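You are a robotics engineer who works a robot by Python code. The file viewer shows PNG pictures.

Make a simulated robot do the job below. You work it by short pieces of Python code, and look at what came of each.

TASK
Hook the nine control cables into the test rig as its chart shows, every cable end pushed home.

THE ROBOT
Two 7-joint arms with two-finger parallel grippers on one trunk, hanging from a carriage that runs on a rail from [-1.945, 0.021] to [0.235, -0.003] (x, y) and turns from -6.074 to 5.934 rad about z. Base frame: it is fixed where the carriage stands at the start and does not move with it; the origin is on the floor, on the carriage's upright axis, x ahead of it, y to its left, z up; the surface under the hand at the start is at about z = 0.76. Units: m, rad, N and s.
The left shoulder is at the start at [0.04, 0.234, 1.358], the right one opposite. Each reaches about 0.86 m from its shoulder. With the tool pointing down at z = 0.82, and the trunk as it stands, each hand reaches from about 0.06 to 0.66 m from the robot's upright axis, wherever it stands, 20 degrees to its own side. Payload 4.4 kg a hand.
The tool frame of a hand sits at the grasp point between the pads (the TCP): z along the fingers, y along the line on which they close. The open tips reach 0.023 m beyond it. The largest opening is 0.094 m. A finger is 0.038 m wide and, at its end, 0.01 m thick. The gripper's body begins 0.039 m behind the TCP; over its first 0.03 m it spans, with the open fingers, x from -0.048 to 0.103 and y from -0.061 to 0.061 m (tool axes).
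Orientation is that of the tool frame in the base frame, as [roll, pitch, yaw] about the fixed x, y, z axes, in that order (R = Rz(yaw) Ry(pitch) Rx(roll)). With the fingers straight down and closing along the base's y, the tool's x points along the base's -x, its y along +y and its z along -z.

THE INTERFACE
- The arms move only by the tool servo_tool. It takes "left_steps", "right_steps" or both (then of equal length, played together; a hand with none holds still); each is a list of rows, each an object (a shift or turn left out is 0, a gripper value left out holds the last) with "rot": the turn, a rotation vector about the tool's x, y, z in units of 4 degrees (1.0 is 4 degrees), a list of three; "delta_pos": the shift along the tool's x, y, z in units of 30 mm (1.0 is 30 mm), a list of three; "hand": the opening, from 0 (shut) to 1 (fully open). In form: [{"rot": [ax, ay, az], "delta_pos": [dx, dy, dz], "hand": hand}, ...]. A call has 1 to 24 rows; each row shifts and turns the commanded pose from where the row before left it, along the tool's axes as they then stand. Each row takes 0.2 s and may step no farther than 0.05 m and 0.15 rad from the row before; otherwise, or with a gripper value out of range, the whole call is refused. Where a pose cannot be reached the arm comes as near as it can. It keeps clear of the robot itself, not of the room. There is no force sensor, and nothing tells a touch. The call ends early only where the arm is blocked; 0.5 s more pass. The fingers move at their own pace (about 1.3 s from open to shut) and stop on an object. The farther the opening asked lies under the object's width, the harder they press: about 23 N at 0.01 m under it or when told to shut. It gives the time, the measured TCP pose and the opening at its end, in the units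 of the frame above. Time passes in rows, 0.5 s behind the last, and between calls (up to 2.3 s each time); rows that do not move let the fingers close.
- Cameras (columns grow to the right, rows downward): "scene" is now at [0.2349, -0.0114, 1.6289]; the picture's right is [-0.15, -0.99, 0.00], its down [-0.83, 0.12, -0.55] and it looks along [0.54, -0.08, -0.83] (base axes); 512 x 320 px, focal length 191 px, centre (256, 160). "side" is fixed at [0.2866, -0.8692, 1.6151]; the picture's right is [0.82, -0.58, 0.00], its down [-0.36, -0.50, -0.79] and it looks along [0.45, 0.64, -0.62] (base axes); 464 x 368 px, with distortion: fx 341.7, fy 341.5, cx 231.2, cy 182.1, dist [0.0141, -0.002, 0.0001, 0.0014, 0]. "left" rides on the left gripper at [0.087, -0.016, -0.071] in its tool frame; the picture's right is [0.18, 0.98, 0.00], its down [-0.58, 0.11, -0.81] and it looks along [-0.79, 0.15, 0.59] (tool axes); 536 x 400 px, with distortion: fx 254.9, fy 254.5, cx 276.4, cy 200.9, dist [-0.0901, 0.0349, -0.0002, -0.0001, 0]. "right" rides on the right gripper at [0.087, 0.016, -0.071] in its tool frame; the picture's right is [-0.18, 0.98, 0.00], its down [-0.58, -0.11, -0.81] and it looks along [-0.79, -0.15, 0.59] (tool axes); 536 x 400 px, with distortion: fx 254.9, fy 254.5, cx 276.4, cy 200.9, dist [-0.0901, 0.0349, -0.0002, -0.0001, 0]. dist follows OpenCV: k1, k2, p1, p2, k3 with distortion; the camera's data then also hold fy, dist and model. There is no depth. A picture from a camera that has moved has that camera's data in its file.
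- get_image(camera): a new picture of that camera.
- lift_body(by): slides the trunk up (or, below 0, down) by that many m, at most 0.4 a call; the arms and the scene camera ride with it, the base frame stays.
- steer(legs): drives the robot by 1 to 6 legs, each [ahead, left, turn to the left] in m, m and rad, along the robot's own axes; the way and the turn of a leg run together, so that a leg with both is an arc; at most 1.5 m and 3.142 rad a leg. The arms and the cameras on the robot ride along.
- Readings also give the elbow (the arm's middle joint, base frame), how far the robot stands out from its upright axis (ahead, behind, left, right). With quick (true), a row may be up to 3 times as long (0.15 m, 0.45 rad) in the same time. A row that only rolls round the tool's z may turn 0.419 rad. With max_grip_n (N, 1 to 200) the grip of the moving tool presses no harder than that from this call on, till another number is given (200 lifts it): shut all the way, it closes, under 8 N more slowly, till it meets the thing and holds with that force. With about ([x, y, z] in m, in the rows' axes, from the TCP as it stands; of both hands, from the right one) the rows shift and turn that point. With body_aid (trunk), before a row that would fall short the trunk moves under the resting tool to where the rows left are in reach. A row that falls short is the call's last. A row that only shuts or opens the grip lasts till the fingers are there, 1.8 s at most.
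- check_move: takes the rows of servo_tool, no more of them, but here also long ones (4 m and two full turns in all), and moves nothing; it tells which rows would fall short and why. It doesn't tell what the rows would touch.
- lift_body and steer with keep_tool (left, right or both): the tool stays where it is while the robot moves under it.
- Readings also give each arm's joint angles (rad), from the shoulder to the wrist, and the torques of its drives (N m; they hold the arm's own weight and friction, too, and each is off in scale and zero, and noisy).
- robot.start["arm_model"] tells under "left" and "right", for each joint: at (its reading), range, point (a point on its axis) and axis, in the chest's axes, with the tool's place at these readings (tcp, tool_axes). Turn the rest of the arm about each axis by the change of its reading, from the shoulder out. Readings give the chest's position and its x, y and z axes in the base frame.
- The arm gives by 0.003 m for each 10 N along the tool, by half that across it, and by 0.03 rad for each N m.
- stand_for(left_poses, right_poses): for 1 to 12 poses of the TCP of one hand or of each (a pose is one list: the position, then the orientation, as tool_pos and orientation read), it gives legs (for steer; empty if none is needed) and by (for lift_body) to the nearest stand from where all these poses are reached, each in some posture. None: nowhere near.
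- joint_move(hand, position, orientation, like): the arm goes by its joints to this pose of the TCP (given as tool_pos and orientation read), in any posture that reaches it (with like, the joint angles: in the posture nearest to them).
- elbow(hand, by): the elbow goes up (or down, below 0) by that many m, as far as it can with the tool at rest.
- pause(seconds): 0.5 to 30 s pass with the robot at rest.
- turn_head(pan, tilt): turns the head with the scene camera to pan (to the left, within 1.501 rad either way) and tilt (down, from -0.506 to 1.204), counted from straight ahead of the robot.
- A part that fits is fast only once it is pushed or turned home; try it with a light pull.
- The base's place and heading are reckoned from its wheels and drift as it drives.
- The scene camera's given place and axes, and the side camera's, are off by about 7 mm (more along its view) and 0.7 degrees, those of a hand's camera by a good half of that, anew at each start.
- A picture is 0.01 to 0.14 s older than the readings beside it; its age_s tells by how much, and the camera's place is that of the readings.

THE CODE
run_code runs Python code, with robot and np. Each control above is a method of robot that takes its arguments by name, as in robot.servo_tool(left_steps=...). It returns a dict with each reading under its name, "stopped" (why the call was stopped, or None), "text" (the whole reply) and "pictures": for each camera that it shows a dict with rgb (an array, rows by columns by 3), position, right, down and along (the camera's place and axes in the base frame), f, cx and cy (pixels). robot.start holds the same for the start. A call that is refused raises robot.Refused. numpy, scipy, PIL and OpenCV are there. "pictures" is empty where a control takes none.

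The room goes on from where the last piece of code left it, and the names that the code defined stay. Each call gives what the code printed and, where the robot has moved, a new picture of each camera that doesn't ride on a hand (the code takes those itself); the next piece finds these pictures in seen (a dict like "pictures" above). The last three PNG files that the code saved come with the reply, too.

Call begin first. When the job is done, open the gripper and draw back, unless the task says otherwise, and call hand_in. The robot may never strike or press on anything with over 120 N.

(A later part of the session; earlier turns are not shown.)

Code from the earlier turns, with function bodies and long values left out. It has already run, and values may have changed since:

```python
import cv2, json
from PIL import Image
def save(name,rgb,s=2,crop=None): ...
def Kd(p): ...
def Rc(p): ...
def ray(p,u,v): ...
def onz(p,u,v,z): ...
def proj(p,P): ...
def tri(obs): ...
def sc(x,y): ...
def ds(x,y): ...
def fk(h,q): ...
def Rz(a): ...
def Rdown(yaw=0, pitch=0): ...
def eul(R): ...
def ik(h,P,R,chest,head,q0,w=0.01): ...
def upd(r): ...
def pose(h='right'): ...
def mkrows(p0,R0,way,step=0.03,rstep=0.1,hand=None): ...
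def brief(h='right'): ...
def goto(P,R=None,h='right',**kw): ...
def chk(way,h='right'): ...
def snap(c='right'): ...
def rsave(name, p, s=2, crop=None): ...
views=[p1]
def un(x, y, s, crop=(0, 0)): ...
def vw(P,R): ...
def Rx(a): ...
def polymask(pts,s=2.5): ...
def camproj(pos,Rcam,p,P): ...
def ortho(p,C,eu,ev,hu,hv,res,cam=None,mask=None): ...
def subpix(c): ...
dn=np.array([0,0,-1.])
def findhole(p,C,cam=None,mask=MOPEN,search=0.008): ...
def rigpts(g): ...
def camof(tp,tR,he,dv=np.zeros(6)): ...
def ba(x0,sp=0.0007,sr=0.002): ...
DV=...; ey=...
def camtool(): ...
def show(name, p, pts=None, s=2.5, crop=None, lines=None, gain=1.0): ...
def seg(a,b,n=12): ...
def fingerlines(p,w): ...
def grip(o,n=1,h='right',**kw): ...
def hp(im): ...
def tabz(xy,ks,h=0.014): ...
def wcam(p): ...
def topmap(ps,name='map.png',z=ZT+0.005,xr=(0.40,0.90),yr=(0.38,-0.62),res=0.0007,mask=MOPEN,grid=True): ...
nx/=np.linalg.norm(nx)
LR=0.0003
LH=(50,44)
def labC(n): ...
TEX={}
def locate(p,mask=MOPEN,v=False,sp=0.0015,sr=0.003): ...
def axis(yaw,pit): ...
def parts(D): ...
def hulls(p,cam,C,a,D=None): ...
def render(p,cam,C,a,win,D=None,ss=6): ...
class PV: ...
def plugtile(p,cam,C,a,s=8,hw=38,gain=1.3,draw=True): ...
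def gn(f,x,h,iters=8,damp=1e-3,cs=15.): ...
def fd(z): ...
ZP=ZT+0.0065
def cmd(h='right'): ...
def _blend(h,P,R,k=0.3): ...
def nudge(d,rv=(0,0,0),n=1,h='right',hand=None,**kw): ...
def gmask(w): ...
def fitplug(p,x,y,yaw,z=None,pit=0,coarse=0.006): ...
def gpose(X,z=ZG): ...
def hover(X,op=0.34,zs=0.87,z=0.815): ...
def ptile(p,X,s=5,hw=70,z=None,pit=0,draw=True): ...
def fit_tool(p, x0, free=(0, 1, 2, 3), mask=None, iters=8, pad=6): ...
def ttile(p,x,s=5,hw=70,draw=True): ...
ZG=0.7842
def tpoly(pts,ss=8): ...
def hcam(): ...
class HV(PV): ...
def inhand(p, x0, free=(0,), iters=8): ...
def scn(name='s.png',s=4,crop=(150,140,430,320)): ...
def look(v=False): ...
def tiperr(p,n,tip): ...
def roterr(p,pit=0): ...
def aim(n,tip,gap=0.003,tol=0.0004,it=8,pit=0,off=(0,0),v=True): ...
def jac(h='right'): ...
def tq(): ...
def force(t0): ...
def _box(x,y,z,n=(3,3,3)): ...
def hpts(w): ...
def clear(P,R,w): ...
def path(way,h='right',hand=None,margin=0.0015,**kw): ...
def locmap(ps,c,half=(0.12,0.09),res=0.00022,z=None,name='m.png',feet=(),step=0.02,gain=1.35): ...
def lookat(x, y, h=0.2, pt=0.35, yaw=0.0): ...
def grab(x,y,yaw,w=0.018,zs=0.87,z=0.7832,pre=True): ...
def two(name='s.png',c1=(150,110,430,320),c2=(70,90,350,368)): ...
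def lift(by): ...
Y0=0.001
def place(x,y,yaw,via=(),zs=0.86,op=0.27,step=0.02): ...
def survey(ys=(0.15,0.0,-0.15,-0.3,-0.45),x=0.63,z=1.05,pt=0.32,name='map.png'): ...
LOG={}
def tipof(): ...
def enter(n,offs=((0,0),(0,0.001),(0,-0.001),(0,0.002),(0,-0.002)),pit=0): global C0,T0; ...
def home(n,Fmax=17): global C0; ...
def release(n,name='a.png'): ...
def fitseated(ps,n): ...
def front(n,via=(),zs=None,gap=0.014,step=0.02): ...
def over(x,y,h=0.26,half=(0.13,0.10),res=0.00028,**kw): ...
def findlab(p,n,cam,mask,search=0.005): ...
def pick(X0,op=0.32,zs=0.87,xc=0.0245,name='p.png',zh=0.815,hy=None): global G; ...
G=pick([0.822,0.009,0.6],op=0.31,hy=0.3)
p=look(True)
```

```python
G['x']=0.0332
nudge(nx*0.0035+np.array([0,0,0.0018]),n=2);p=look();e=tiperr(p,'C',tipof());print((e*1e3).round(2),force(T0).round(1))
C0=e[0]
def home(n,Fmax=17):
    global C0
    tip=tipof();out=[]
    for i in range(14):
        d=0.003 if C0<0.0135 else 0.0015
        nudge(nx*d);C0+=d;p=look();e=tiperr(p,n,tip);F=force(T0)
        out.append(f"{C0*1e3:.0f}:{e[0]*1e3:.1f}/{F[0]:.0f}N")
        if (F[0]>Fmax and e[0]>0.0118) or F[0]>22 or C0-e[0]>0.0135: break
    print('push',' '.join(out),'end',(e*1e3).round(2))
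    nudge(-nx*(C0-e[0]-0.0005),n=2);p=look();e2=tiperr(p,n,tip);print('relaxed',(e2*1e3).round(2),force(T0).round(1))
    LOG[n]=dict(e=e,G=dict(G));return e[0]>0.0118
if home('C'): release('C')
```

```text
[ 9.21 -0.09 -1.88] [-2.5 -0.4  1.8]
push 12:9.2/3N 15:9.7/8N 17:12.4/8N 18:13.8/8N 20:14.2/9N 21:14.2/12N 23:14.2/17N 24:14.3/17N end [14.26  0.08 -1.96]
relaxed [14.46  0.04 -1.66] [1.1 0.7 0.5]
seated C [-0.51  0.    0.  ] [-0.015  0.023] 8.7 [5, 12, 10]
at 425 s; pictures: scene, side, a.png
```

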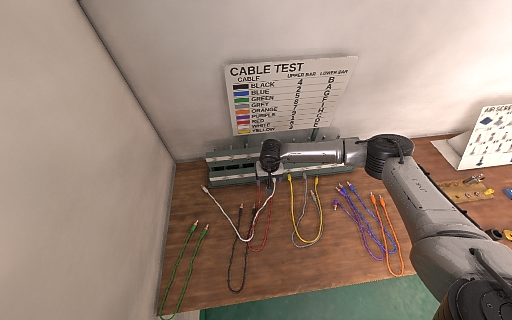

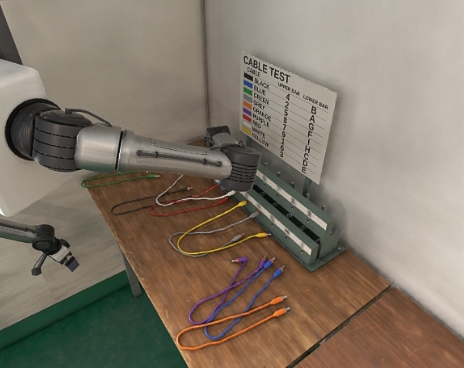

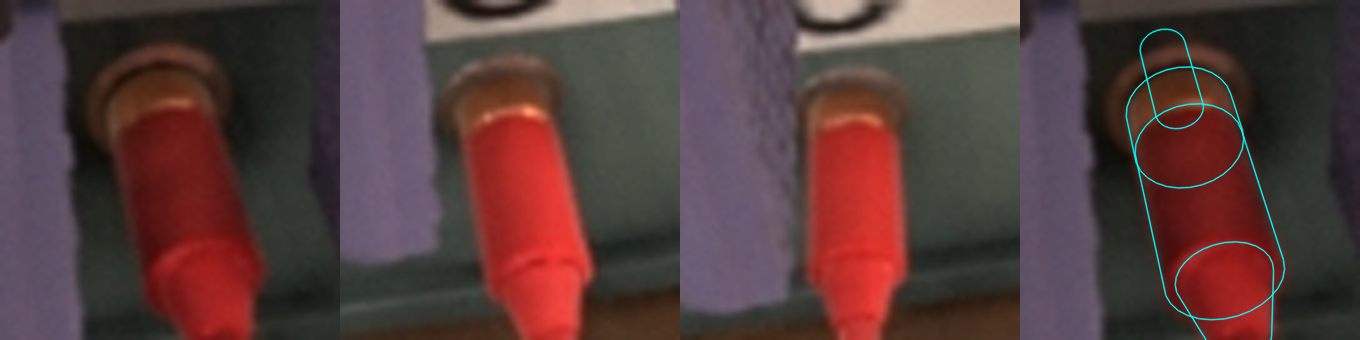

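```python
_pick1=pick
def pick(X0,**kw):
    global G
    G=_pick1(X0,**kw)
    c=[inhand(G['p'],[x,Y0,G['z'],0,0],iters=5) for x in (0.018,0.022,0.026,0.030,0.034)];xb,sb,_=min(c,key=lambda t:t[1])
    print('held check',[(round(a[0][0]*1e3,1),round(float(a[1]),1)) for a in c])
    if abs(xb[0]-G['x'])>0.002: raise Exception('in-hand position unclear')
    return G
m1=over(0.76,0.08,h=0.30,half=(0.19,0.12),res=0.00035)
```

```text
at 428 s; pictures: scene, side, m.png
```

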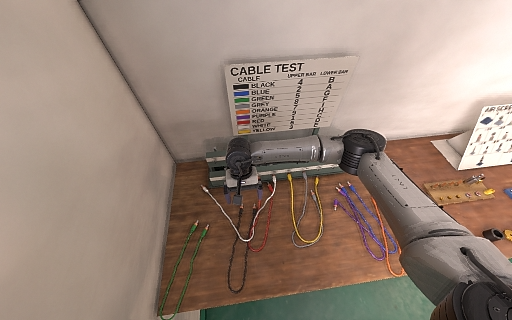

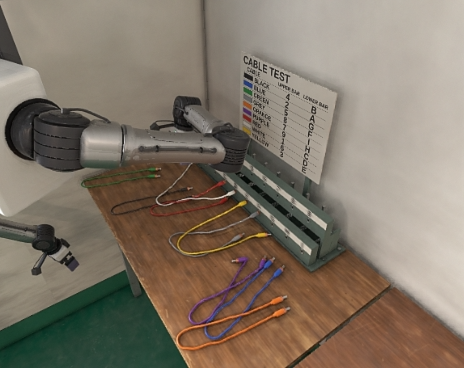

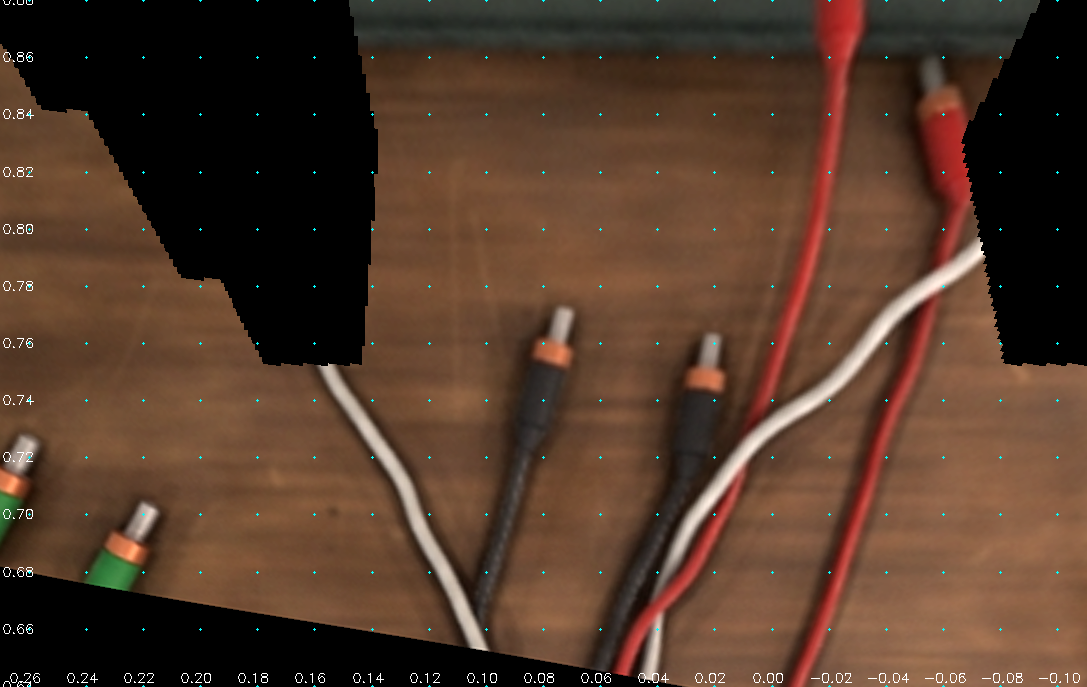

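```python
G=pick([0.759,0.0765,-0.22],op=0.32)
if front('B') and enter('B',offs=((0,0),)) and home('B'): release('B')
```

```text
hover [ 0.7588  0.0767 -0.2879] 3.7
pick [ 0.76    0.0763 -0.2955] open fit [ 22.61   0.95 -16.99 -12.33   0.  ] 4.4 zr -15.6 n 0 w 0.0121 held x 24.03 2.3
held check [(np.float64(16.6), 3.7), (np.float64(24.0), 2.3), (np.float64(24.0), 2.3), (np.float64(33.7), 6.2), (np.float64(35.7), 6.3)]
loc A LD LE L1 L5 5 rms 0.03 dv [-0.3 -0.5 -0.3 -0.  -1.3  0.1] sd [0.09 0.1  0.11]
in hand x 24.27 was 24.03 pitch fit -0.008 w 0.0121
aimed True [-2.66 -0.16 -0.12] 5 [0.16 0.15 0.14]
    1.5 [ 2.4  -0.03 -0.4 ] [0.6 0.  0.6]
    4.0 [ 3.25 -0.14 -0.17] [ 1.7 -0.2 -0.6]
    6.5 [ 4.48 -0.14 -0.19] [ 3.6  0.4 -1.4]
push 10:8.0/4N 12:9.0/7N 16:10.2/11N 17:12.0/10N 19:13.7/10N 20:14.1/11N 22:14.5/13N 23:14.7/18N end [14.66 -0.13 -0.46]
relaxed [14.66 -0.1  -0.51] [ 2.3 -0.2  0.8]
seated B [-1.63  0.    0.  ] [-0.021 -0.067] 7.5 [5, 9, 9]
at 450 s; pictures: scene, side, p.png, g.png, a.png
```

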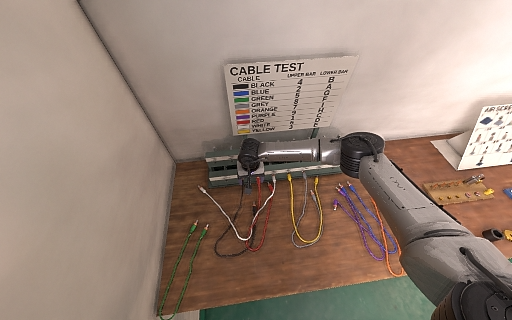

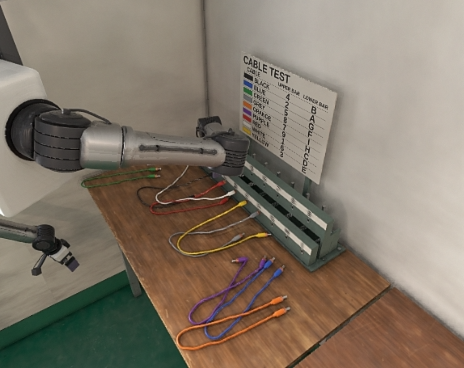

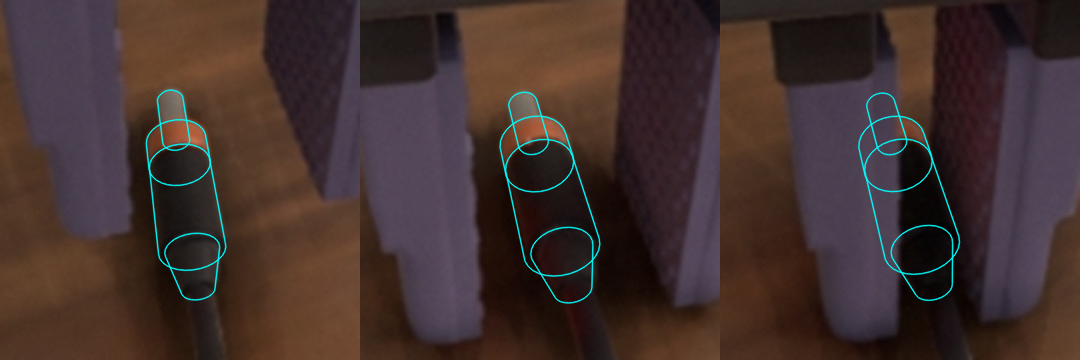

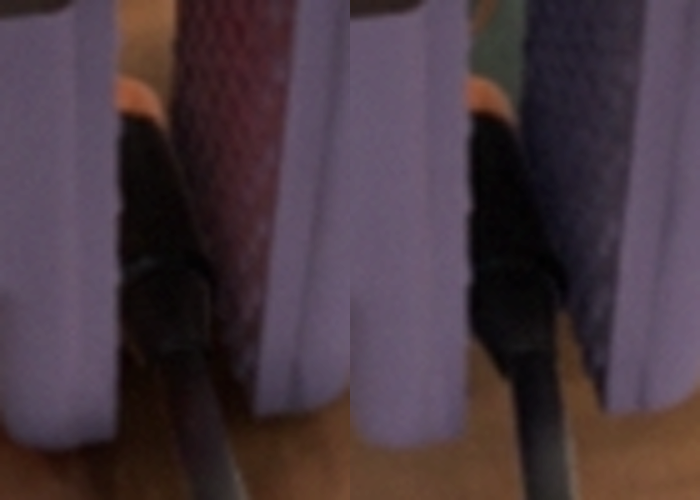

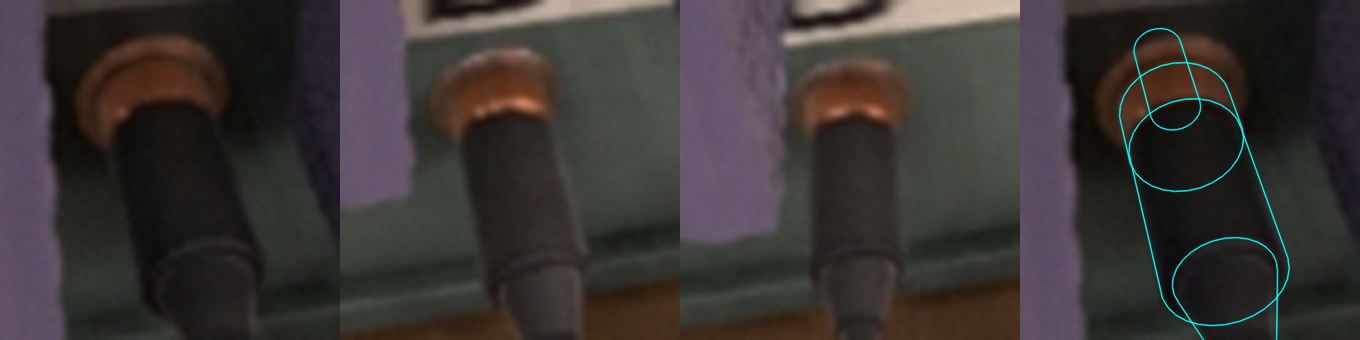

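```python
ps=survey(ys=(0.2,0.05,-0.1,-0.25,-0.42))
```

```text
at 458 s; pictures: scene, side, map.png
```

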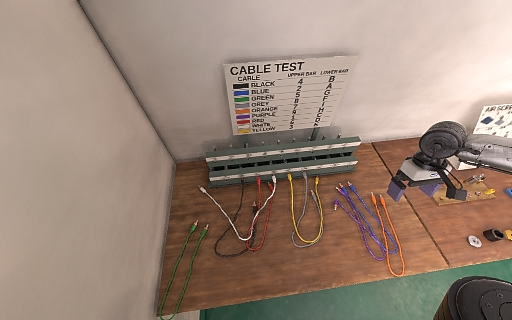

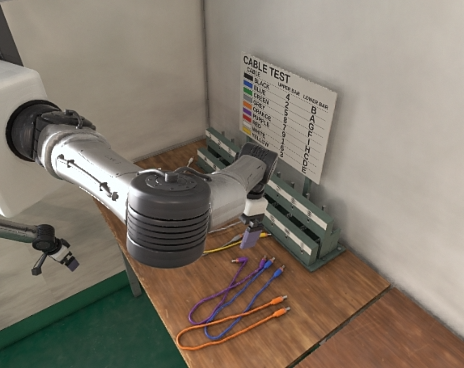

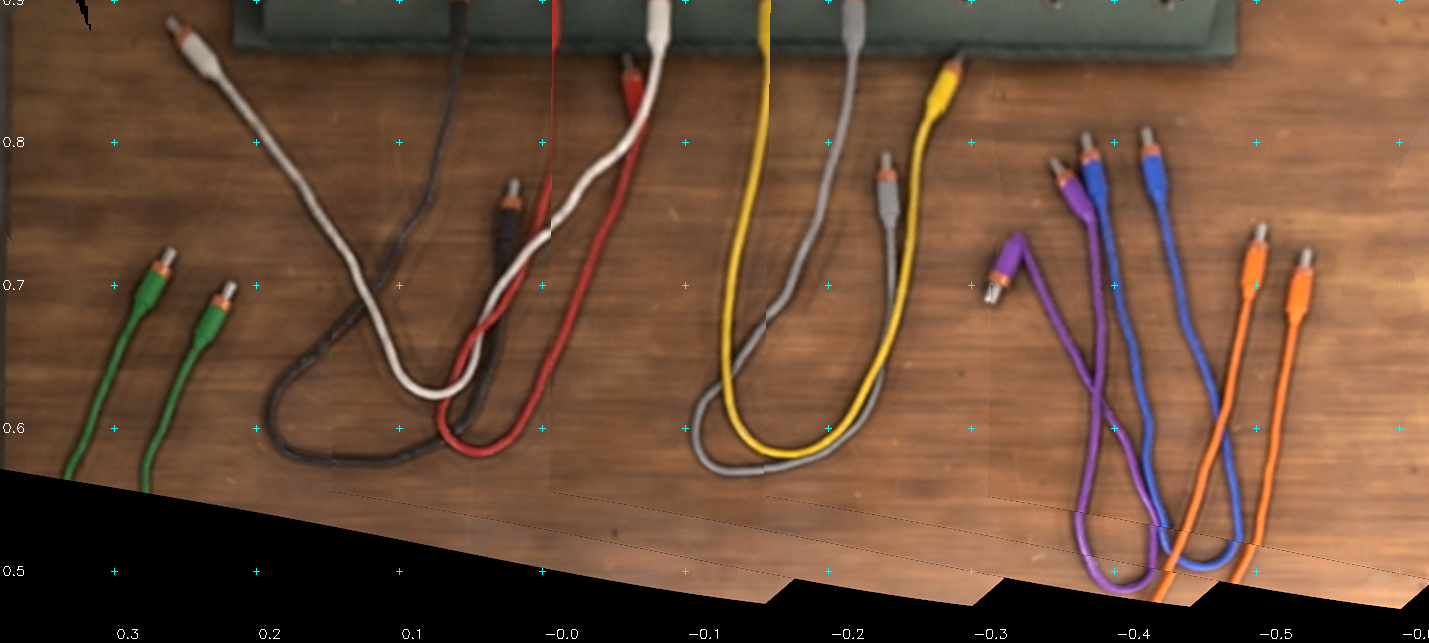

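```python
goto((0.66,0.05,1.0),Rdown(0.2,0.2))
p=grab(0.778,0.172,0.6,w=0.024,zs=0.89)
path([((0.778,0.172,0.789),None),((0.70,0.145,0.789),Rdown(0.5)),((0.695,0.145,0.785),None)],step=0.008,margin=-0.002)
grip(0.25,2);goto((0.695,0.145,0.87),None,step=0.02)
m1=over(0.74,0.13,h=0.30,half=(0.19,0.14),res=0.00035)
```

```text
grip 0.0044 [0.7785 0.1699 0.7831]
at 477 s; pictures: scene, side, m.png
```

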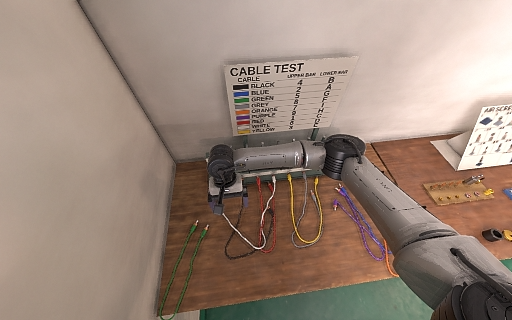

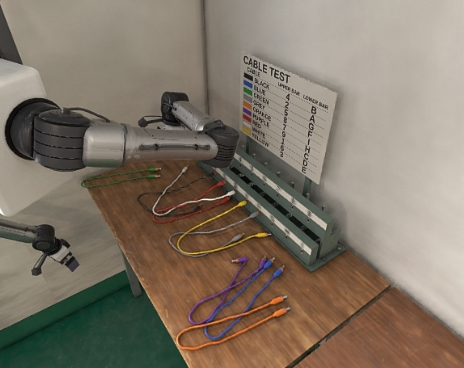

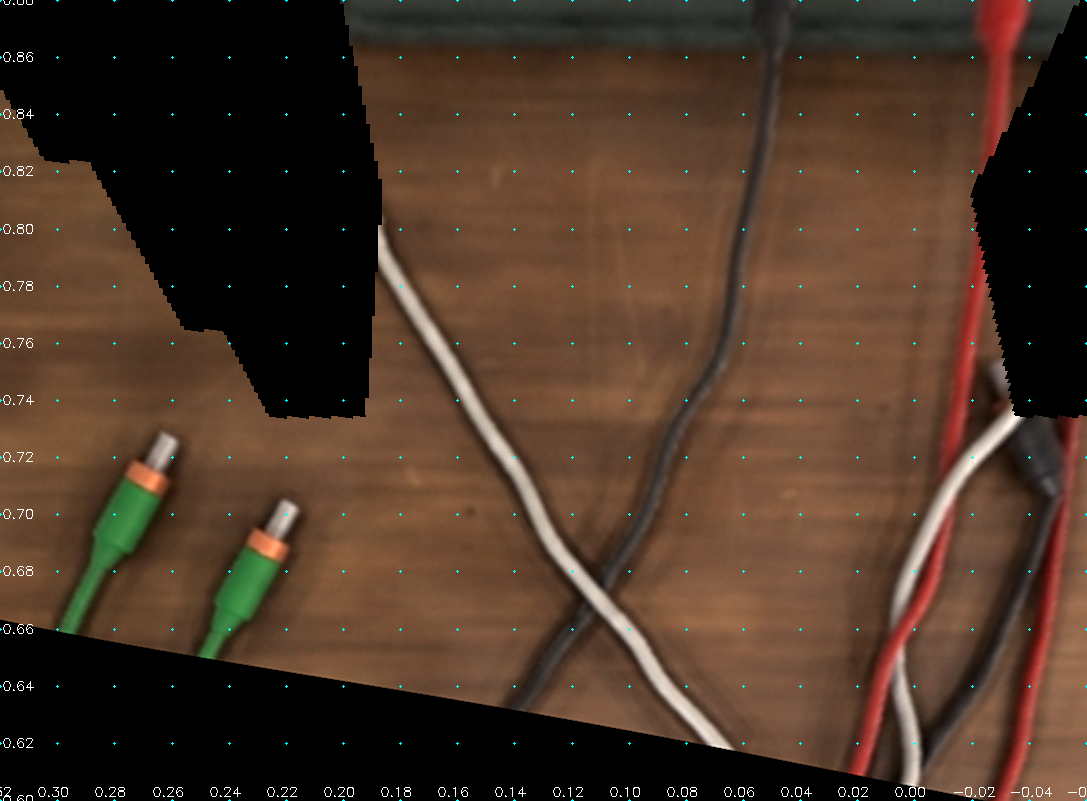

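```python
m1=over(0.80,0.19,h=0.22,half=(0.07,0.07),res=0.0003)
print(fitplug(m1,0.828,0.208,0.55,coarse=0.009))
```

```text
(array([0.8223, 0.2065, 0.5701]), np.float64(4.110165661102546))
at 478 s; pictures: scene, side, m.png
```

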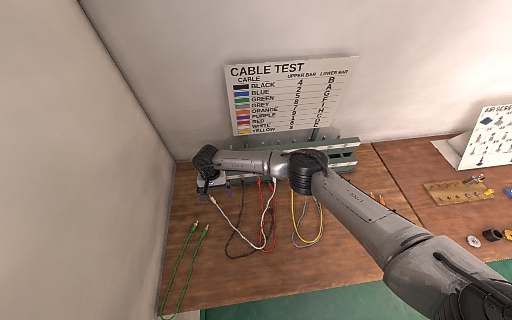

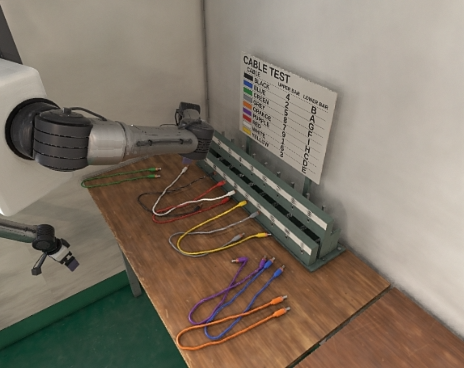

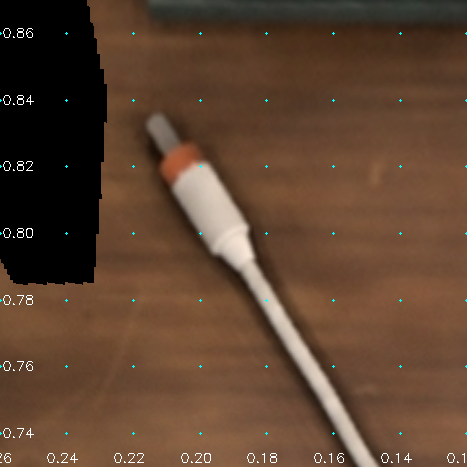

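```python
G=pick([0.8223,0.2065,0.57],op=0.38,hy=0.35)
via=[((0.815,0.09,0.915),Rdown(0.1)),((0.83,-0.03,0.915),Rdown(-0.15)),((0.835,-0.13,0.915),Rdown(-0.15))]
print(front('6',via=via,zs=0.91));two()
```

```text
hover [0.823  0.207  0.5665] 5.9
pick [0.8228 0.2071 0.5671] open fit [ 23.43   4.59 -15.37 210.09   0.  ] 7.8 zr -16.12 n 1 w 0.0122 held x 25.19 5.4
held check [(np.float64(24.6), 5.7), (np.float64(24.6), 5.5), (np.float64(25.1), 5.4), (np.float64(33.4), 3.8), (np.float64(33.9), 3.6)]
Traceback (most recent call last):
  File "code69", line 2, in <module>
    G=pick([0.8223,0.2065,0.57],op=0.38,hy=0.35)
  File "code64", line 8, in pick
    if abs(xb[0]-G['x'])>0.002: raise Exception('in-hand position unclear')
                                ^^^^^^^^^^^^^^^^^^^^^^^^^^^^^^^^^^^^^^^^^^^
Exception: in-hand position unclear
at 486 s; pictures: scene, side, p.png
```

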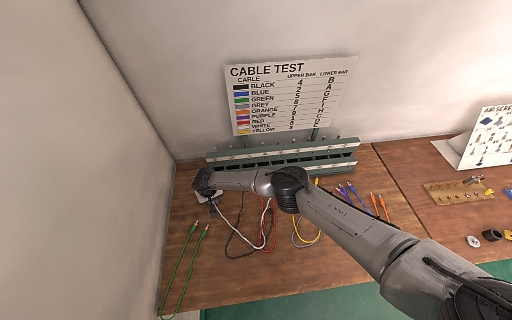

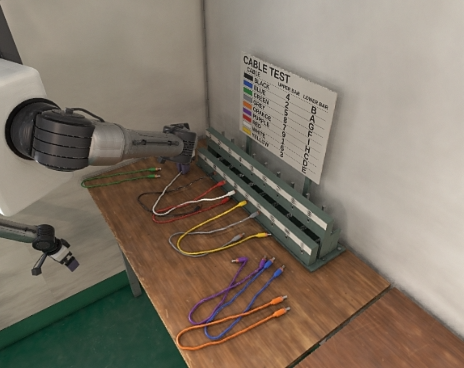

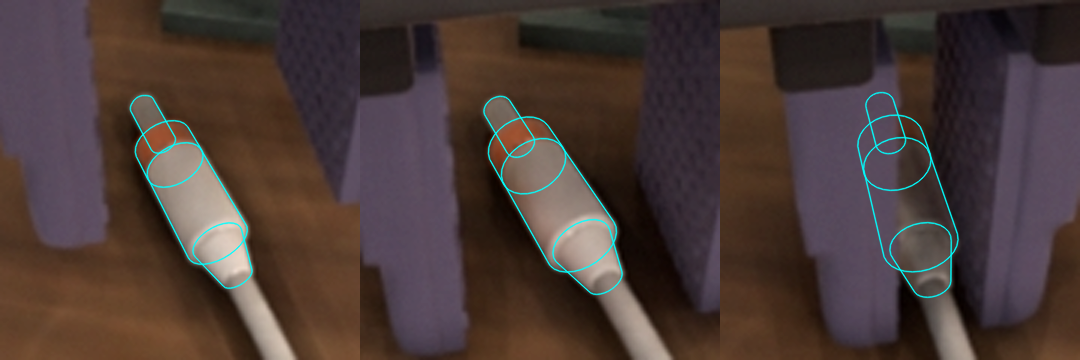

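```python
pick=_pick1
via=[((0.815,0.09,0.915),Rdown(0.1)),((0.83,-0.03,0.915),Rdown(-0.15)),((0.835,-0.13,0.915),Rdown(-0.15))]
print(front('6',via=via,zs=0.91));two()
```

```text
loc LD LE LF LG G LH H I L4 4 5 L8 8 L9 9 rms 0.11 dv [-1.4 -1.2 -1.6 -0.  -3.5 -0.5] sd [0.06 0.06 0.05]
in hand x 26.01 was 25.19 pitch fit -0.022 w 0.0122
True
at 493 s; pictures: scene, side, g.png, s.png
```

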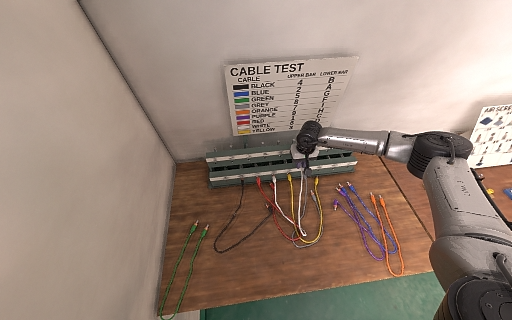

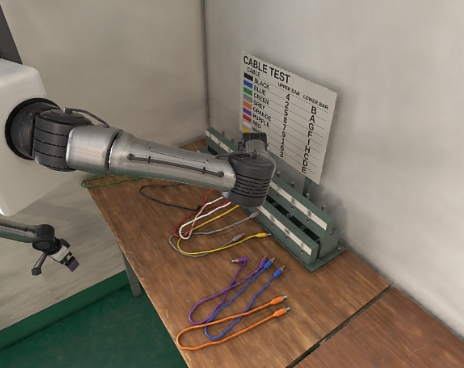

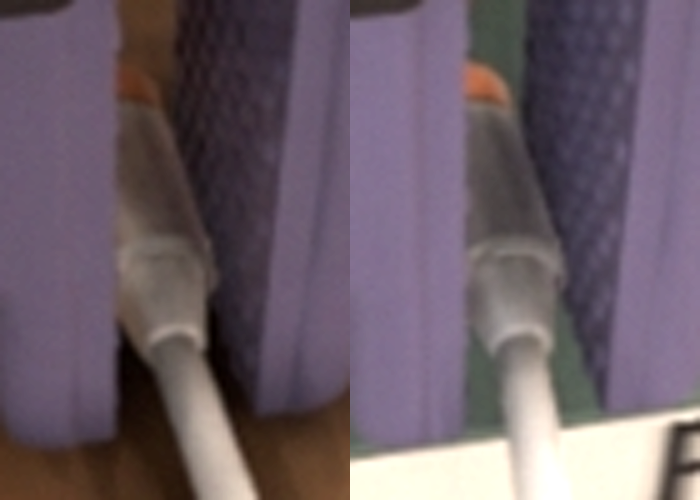

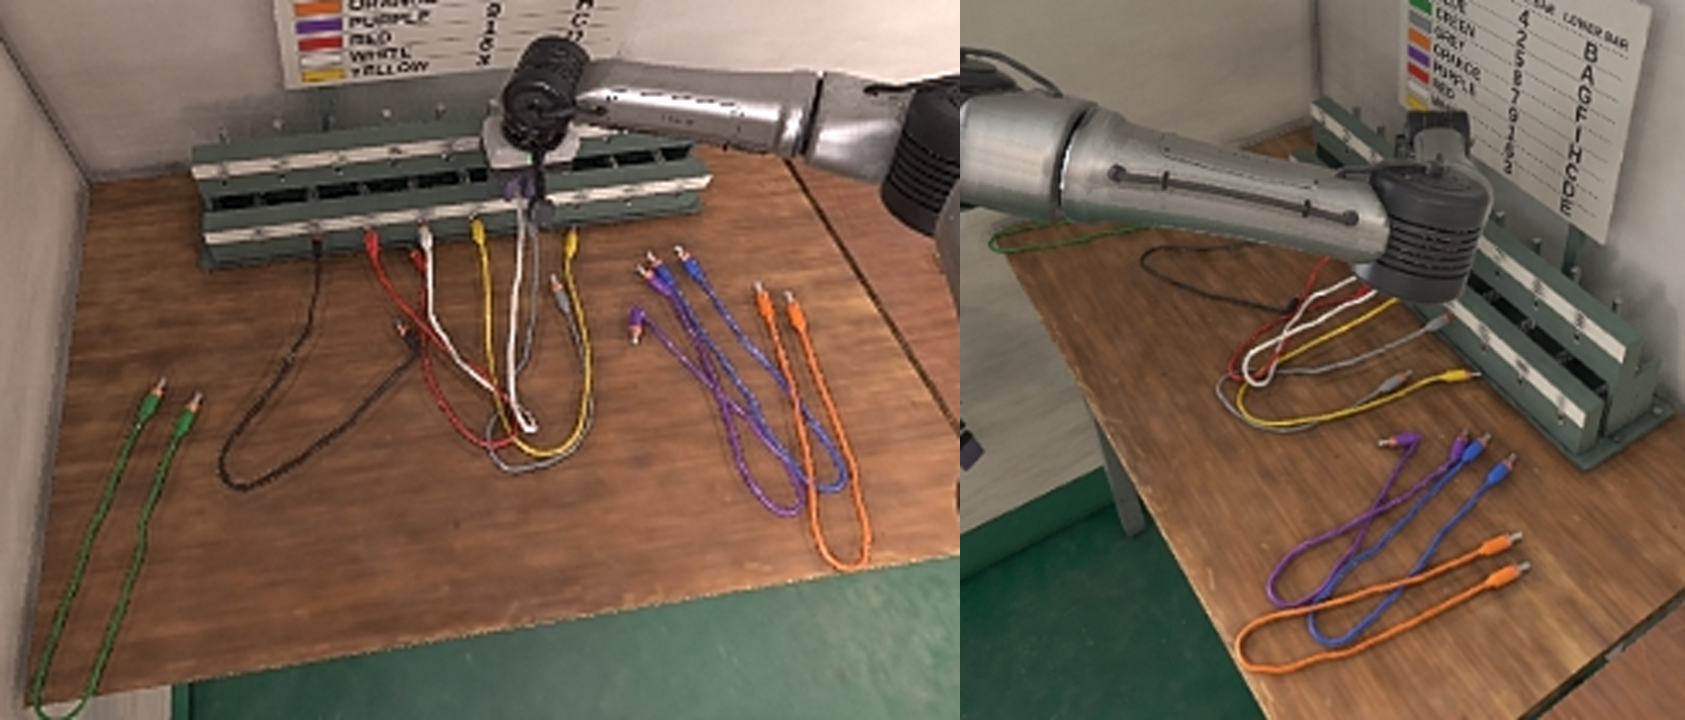

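```python
if enter('6',offs=((0,0),)) and home('6'): release('6')
```

```text
aimed True [-3.4   0.01 -0.39] 13 [0.05 0.05 0.04]
    1.5 [1.82 0.24 0.16] [-0.4  0.1  0.7]
    4.0 [ 2.73 -0.01 -0.03] [ 1.5  1.  -3.3]
    6.5 [ 4.65 -0.06 -0.02] [ 4.3  1.  -2.7]
push 10:7.6/5N 12:9.1/10N 16:12.1/9N 17:13.3/9N 19:13.9/11N 20:13.9/15N 22:14.0/16N 23:14.2/20N end [14.2  -0.04 -0.56]
relaxed [14.17 -0.03 -0.53] [ 1.2  0.4 -0.6]
seated 6 [-0.39  0.    0.  ] [-0.019  0.01 ] 13.0 [10, 10, 10]
at 506 s; pictures: scene, side, a.png
```

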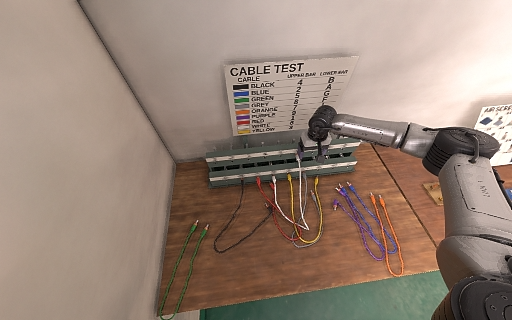

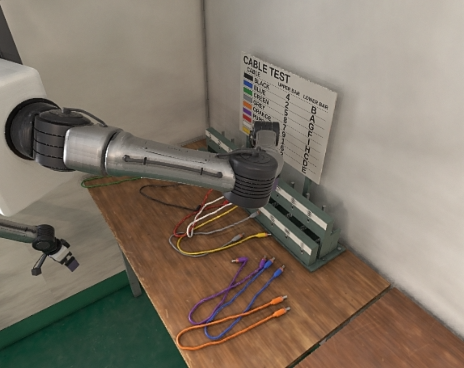

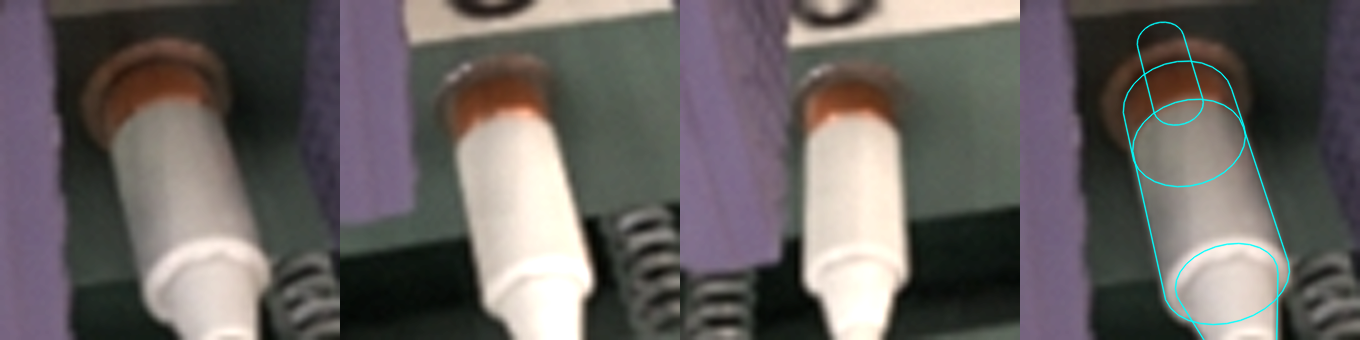

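```python
def over(x,y,h=0.28,half=(0.13,0.10),res=0.00028,dy=(0.0,),**kw):
    p0,_=cmd()
    if p0[2]<0.95: goto((p0[0],p0[1],0.96),None)
    ms=[lookat(x-0.02,y+d,h,pt=0.3) for d in dy];locmap(ms,(x,y),half,res=res,z=ZP,**kw);return ms[0]
m1=over(0.72,-0.08,h=0.30,half=(0.2,0.15),res=0.00033,dy=(0,0.07,-0.07))
```

```text
at 510 s; pictures: scene, side, m.png
```

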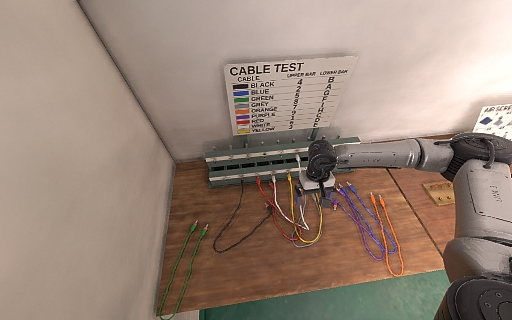

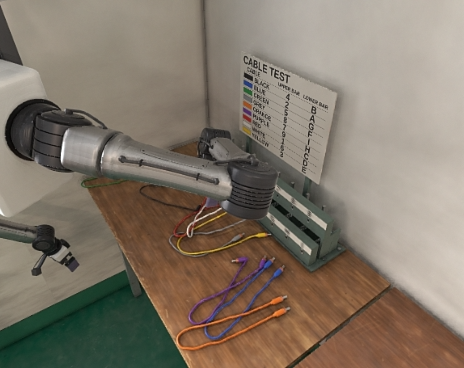

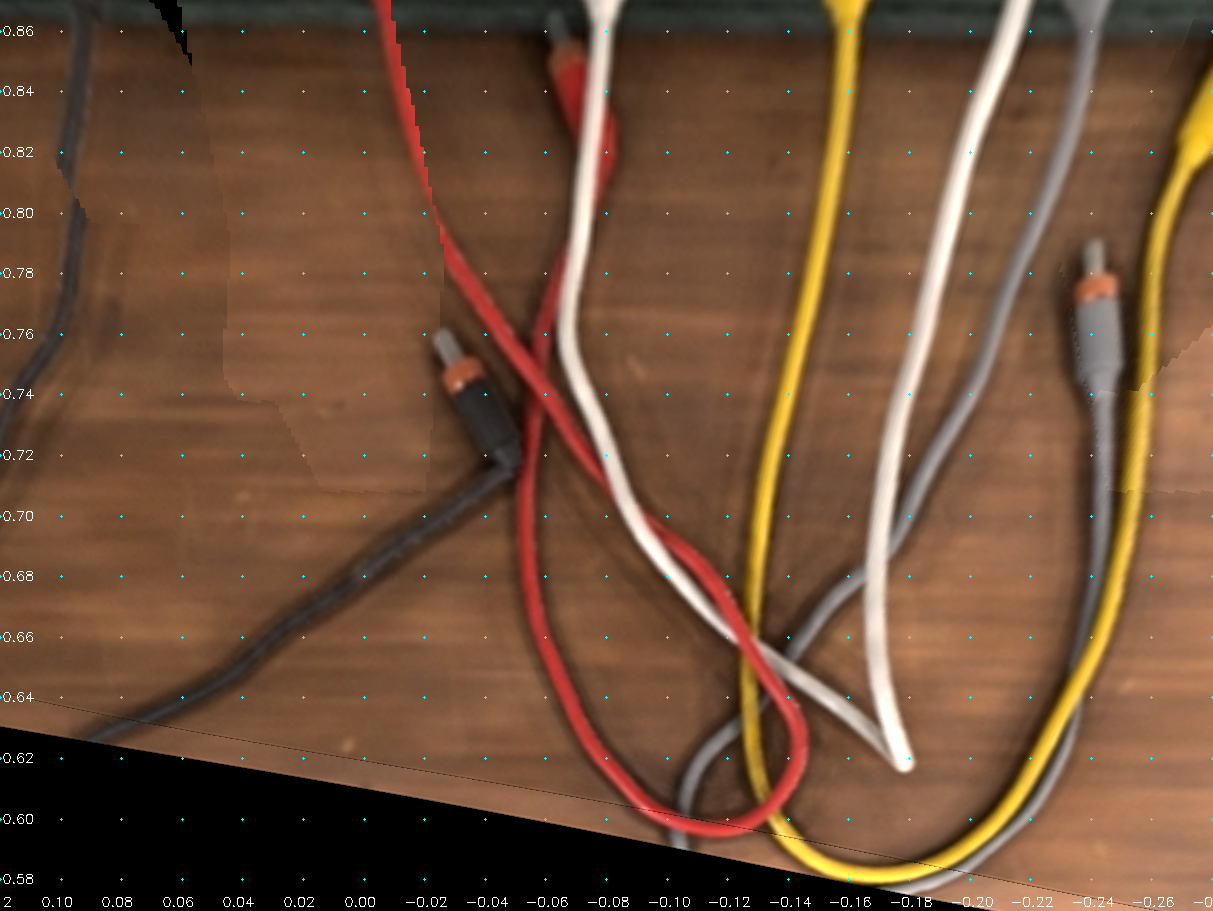

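```python
p=grab(0.675,0.007,-1.0,w=0.026,zs=0.90)
path([((0.675,0.007,0.786),None),((0.645,0.05,0.786),Rdown(-0.85)),((0.635,0.065,0.7845),Rdown(-0.5))],step=0.008,rstep=0.05,margin=-0.002)
grip(0.25,2);goto((0.635,0.065,0.87),None,step=0.02)
m1=over(0.70,0.04,h=0.26,half=(0.14,0.11),res=0.00035)
```

```text
grip 0.0039 [0.6762 0.0061 0.7839]
at 526 s; pictures: scene, side, m.png
```

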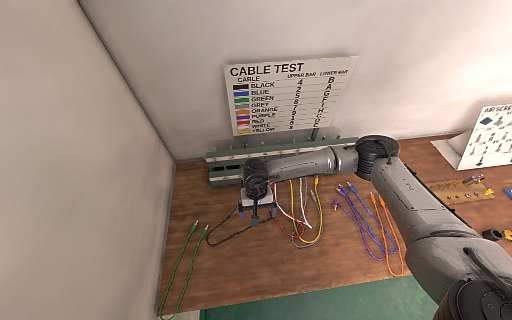

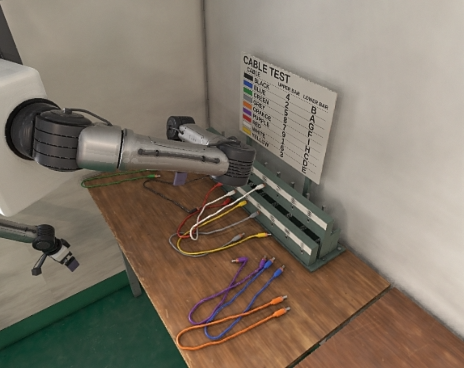

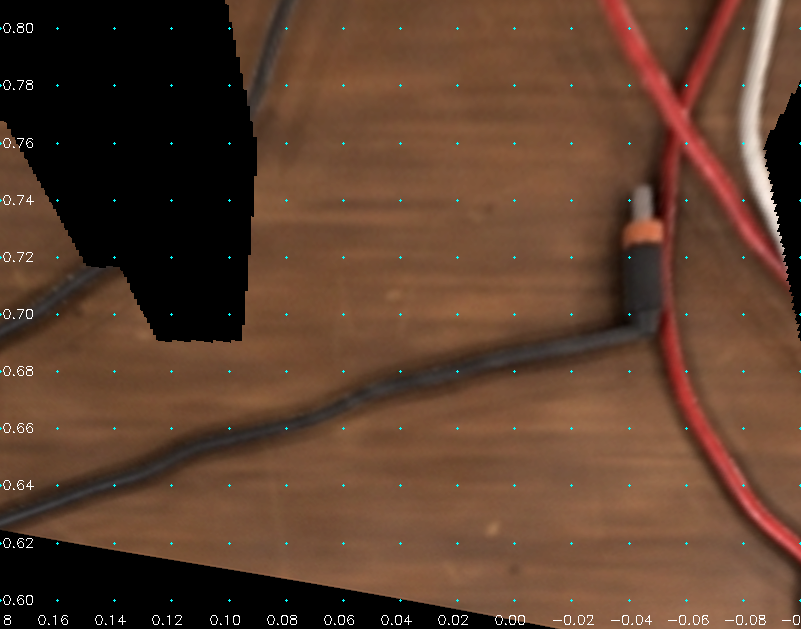

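```python
p=grab(0.688,-0.005,-1.38,w=0.022,zs=0.90)
path([((0.688,0.005,0.80),None),((0.70,0.02,0.85),Rdown(-1.2)),((0.735,0.024,0.85),Rdown(-1.0))],step=0.01,margin=-0.002);upd(robot.pause(seconds=0.5))
pa=look()
path([((0.732,0.028,0.835),None),((0.708,0.066,0.790),None),((0.705,0.071,0.7835),None)],step=0.006,margin=-0.002)
pb=look()
Image.fromarray(np.hstack([show(None,q,s=3,crop=(150,150,400,350),gain=1.4) for q in (pa,pb)])).save('b.png');two()
```

```text
grip 0.0043 [ 0.6878 -0.0061  0.7821]
at 543 s; pictures: scene, side, b.png, s.png
```

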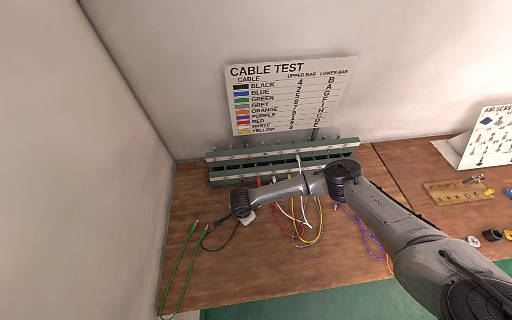

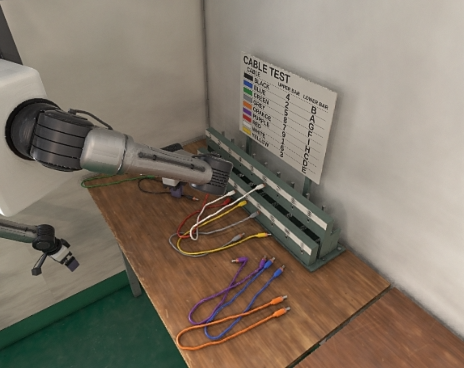

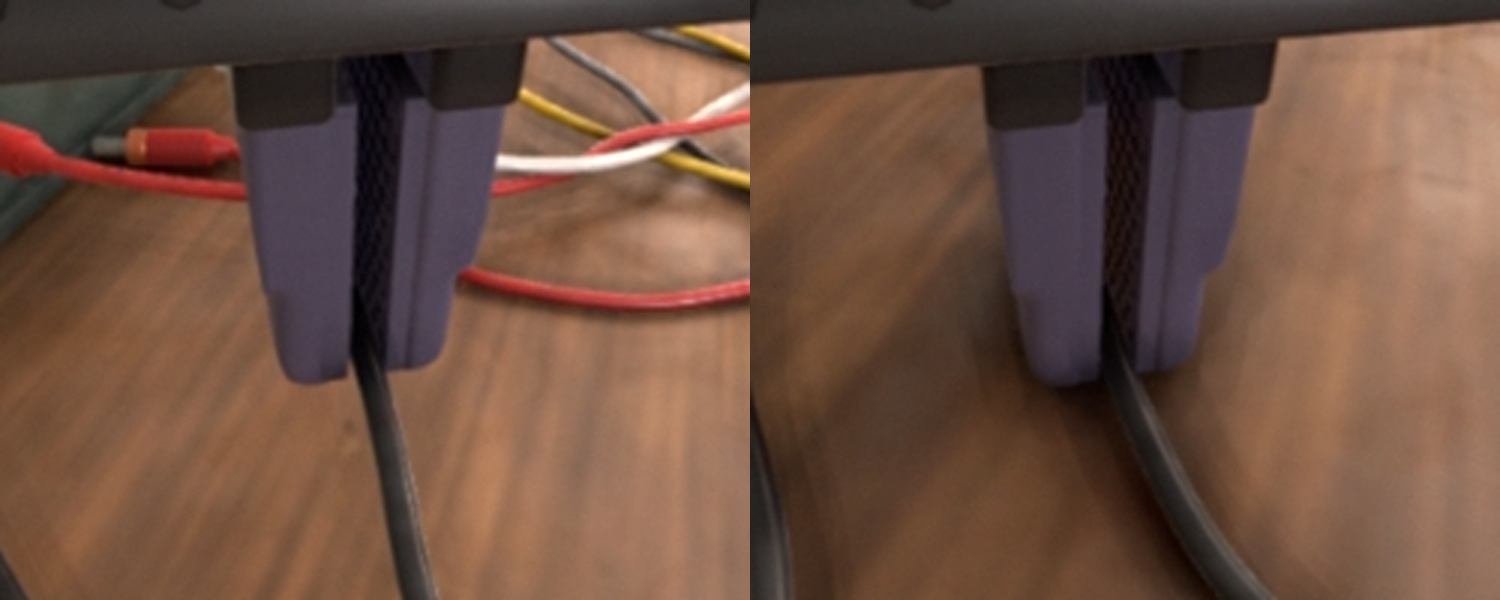

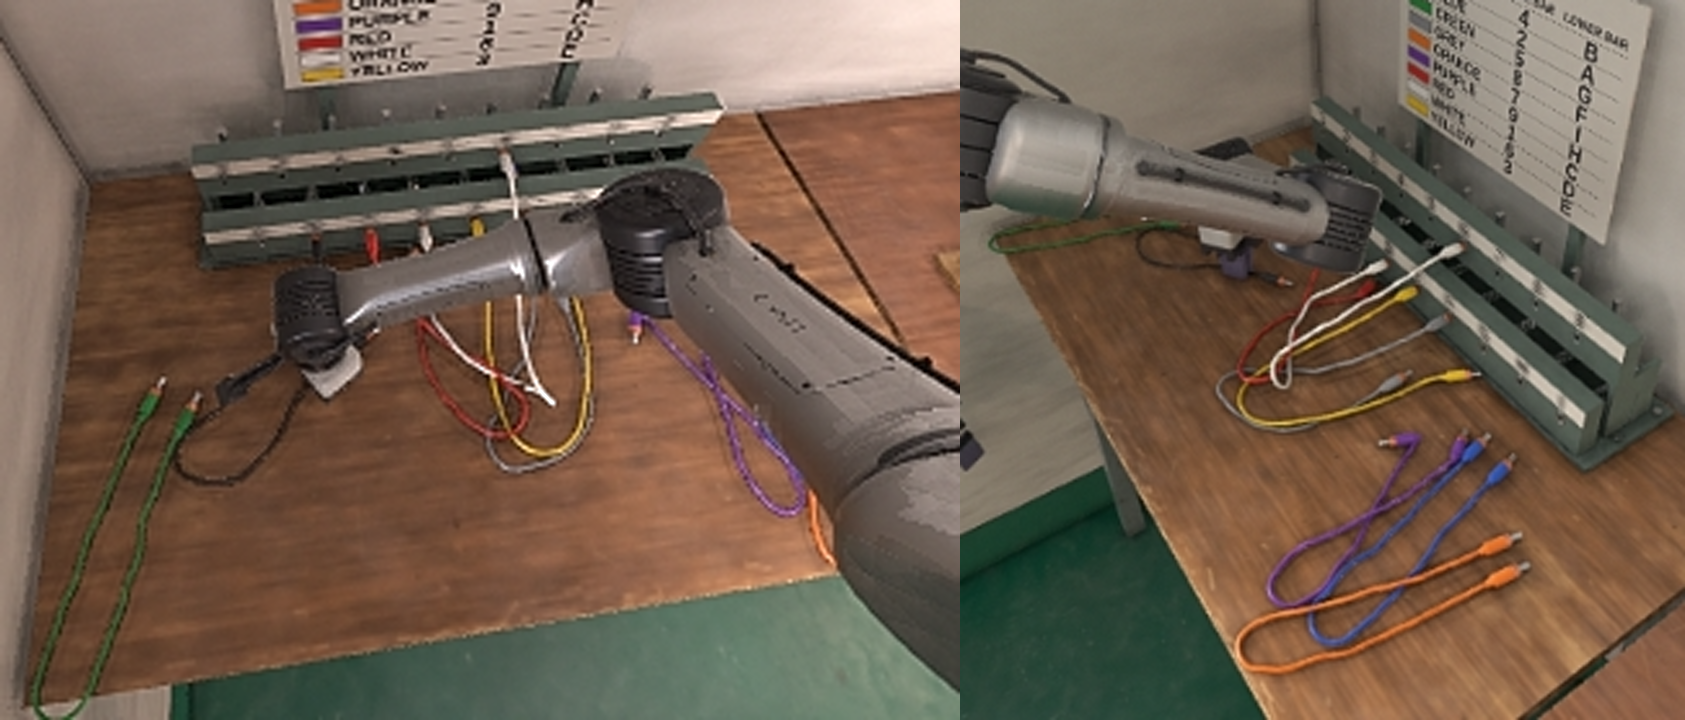

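```python
print(grip(0.095,2));a=axis(-1.0,0)
nudge(a*0.02,n=3)
print(grip(0.24,2));pa=look();print(brief())
show('b.png',pa,s=5,crop=(200,150,350,310),gain=1.6);
```

```text
0.0086
0.0223
t=546.2 right p=[0.7152 0.0546 0.7845] e=[3.14  0.006 2.141] w=0.0223 q=[ 0.95  0.55 -1.58  1.58 -2.13  1.26 -0.61] el=[ 0.675 -0.247  1.063] out=[0.52, 0.175, 0.414, 0.473] cz=1.2594 stop=None
at 546 s; pictures: scene, side, b.png
```

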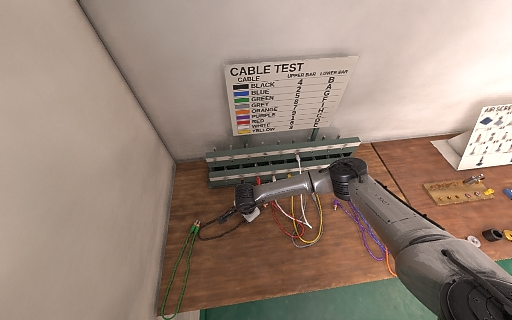

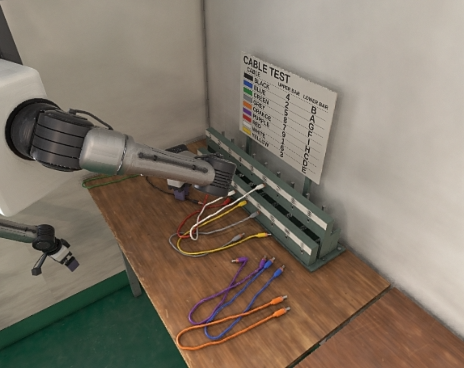

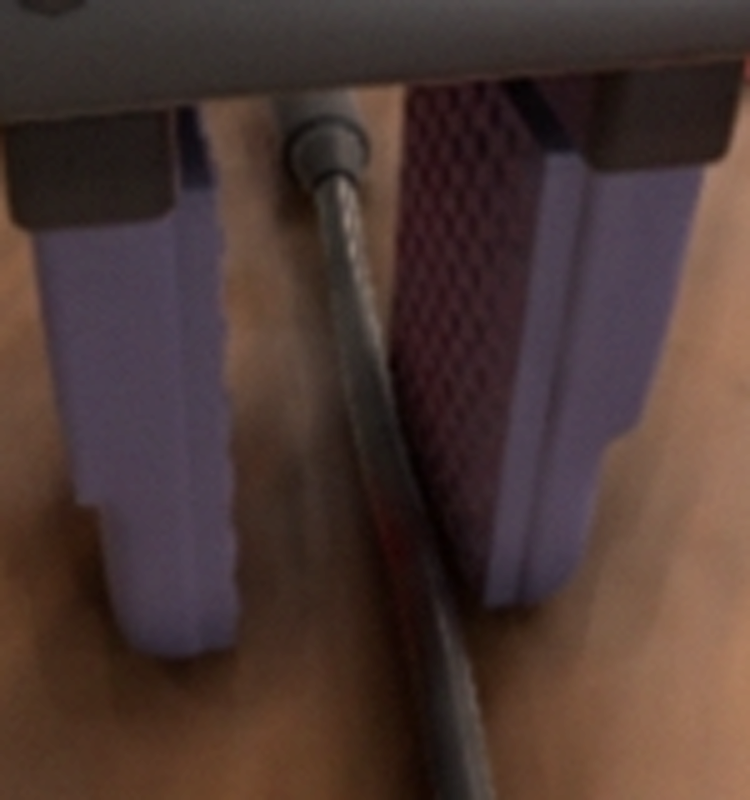

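```python
def onplane(p,x,y,s,crop=(0,0),z=None):
    z=ZP if z is None else z
    u,v=un(x,y,s,crop);K,d=Kd(p)
    q=cv2.undistortPointsIter(np.array([[[u,v]]],float),K,d,None,None,(3,50,1e-9))[0,0]
    o,Rm=wcam(p);w=Rm@np.array([q[0],q[1],1]);return o+w*(z-o[2])/w[2]
rl=onplane(pa,338,185,5,(200,150));b=onplane(pa,316,100,5,(200,150));print(rl,b,np.arctan2(*(b-rl)[1::-1]))
a=axis(-1.05,0);P=rl-a*0.015;P[2]=0.7842
path([(P,Rdown(-1.05))],step=0.007,hand=0.28,margin=-0.002)
pa=look();show('b.png',pa,s=5,crop=(200,150,350,310),gain=1.6);
```

```text
[0.7324 0.0068 0.7681] [ 0.7436 -0.0142  0.7681] -1.0767794801734158
at 548 s; pictures: scene, side, b.png
```

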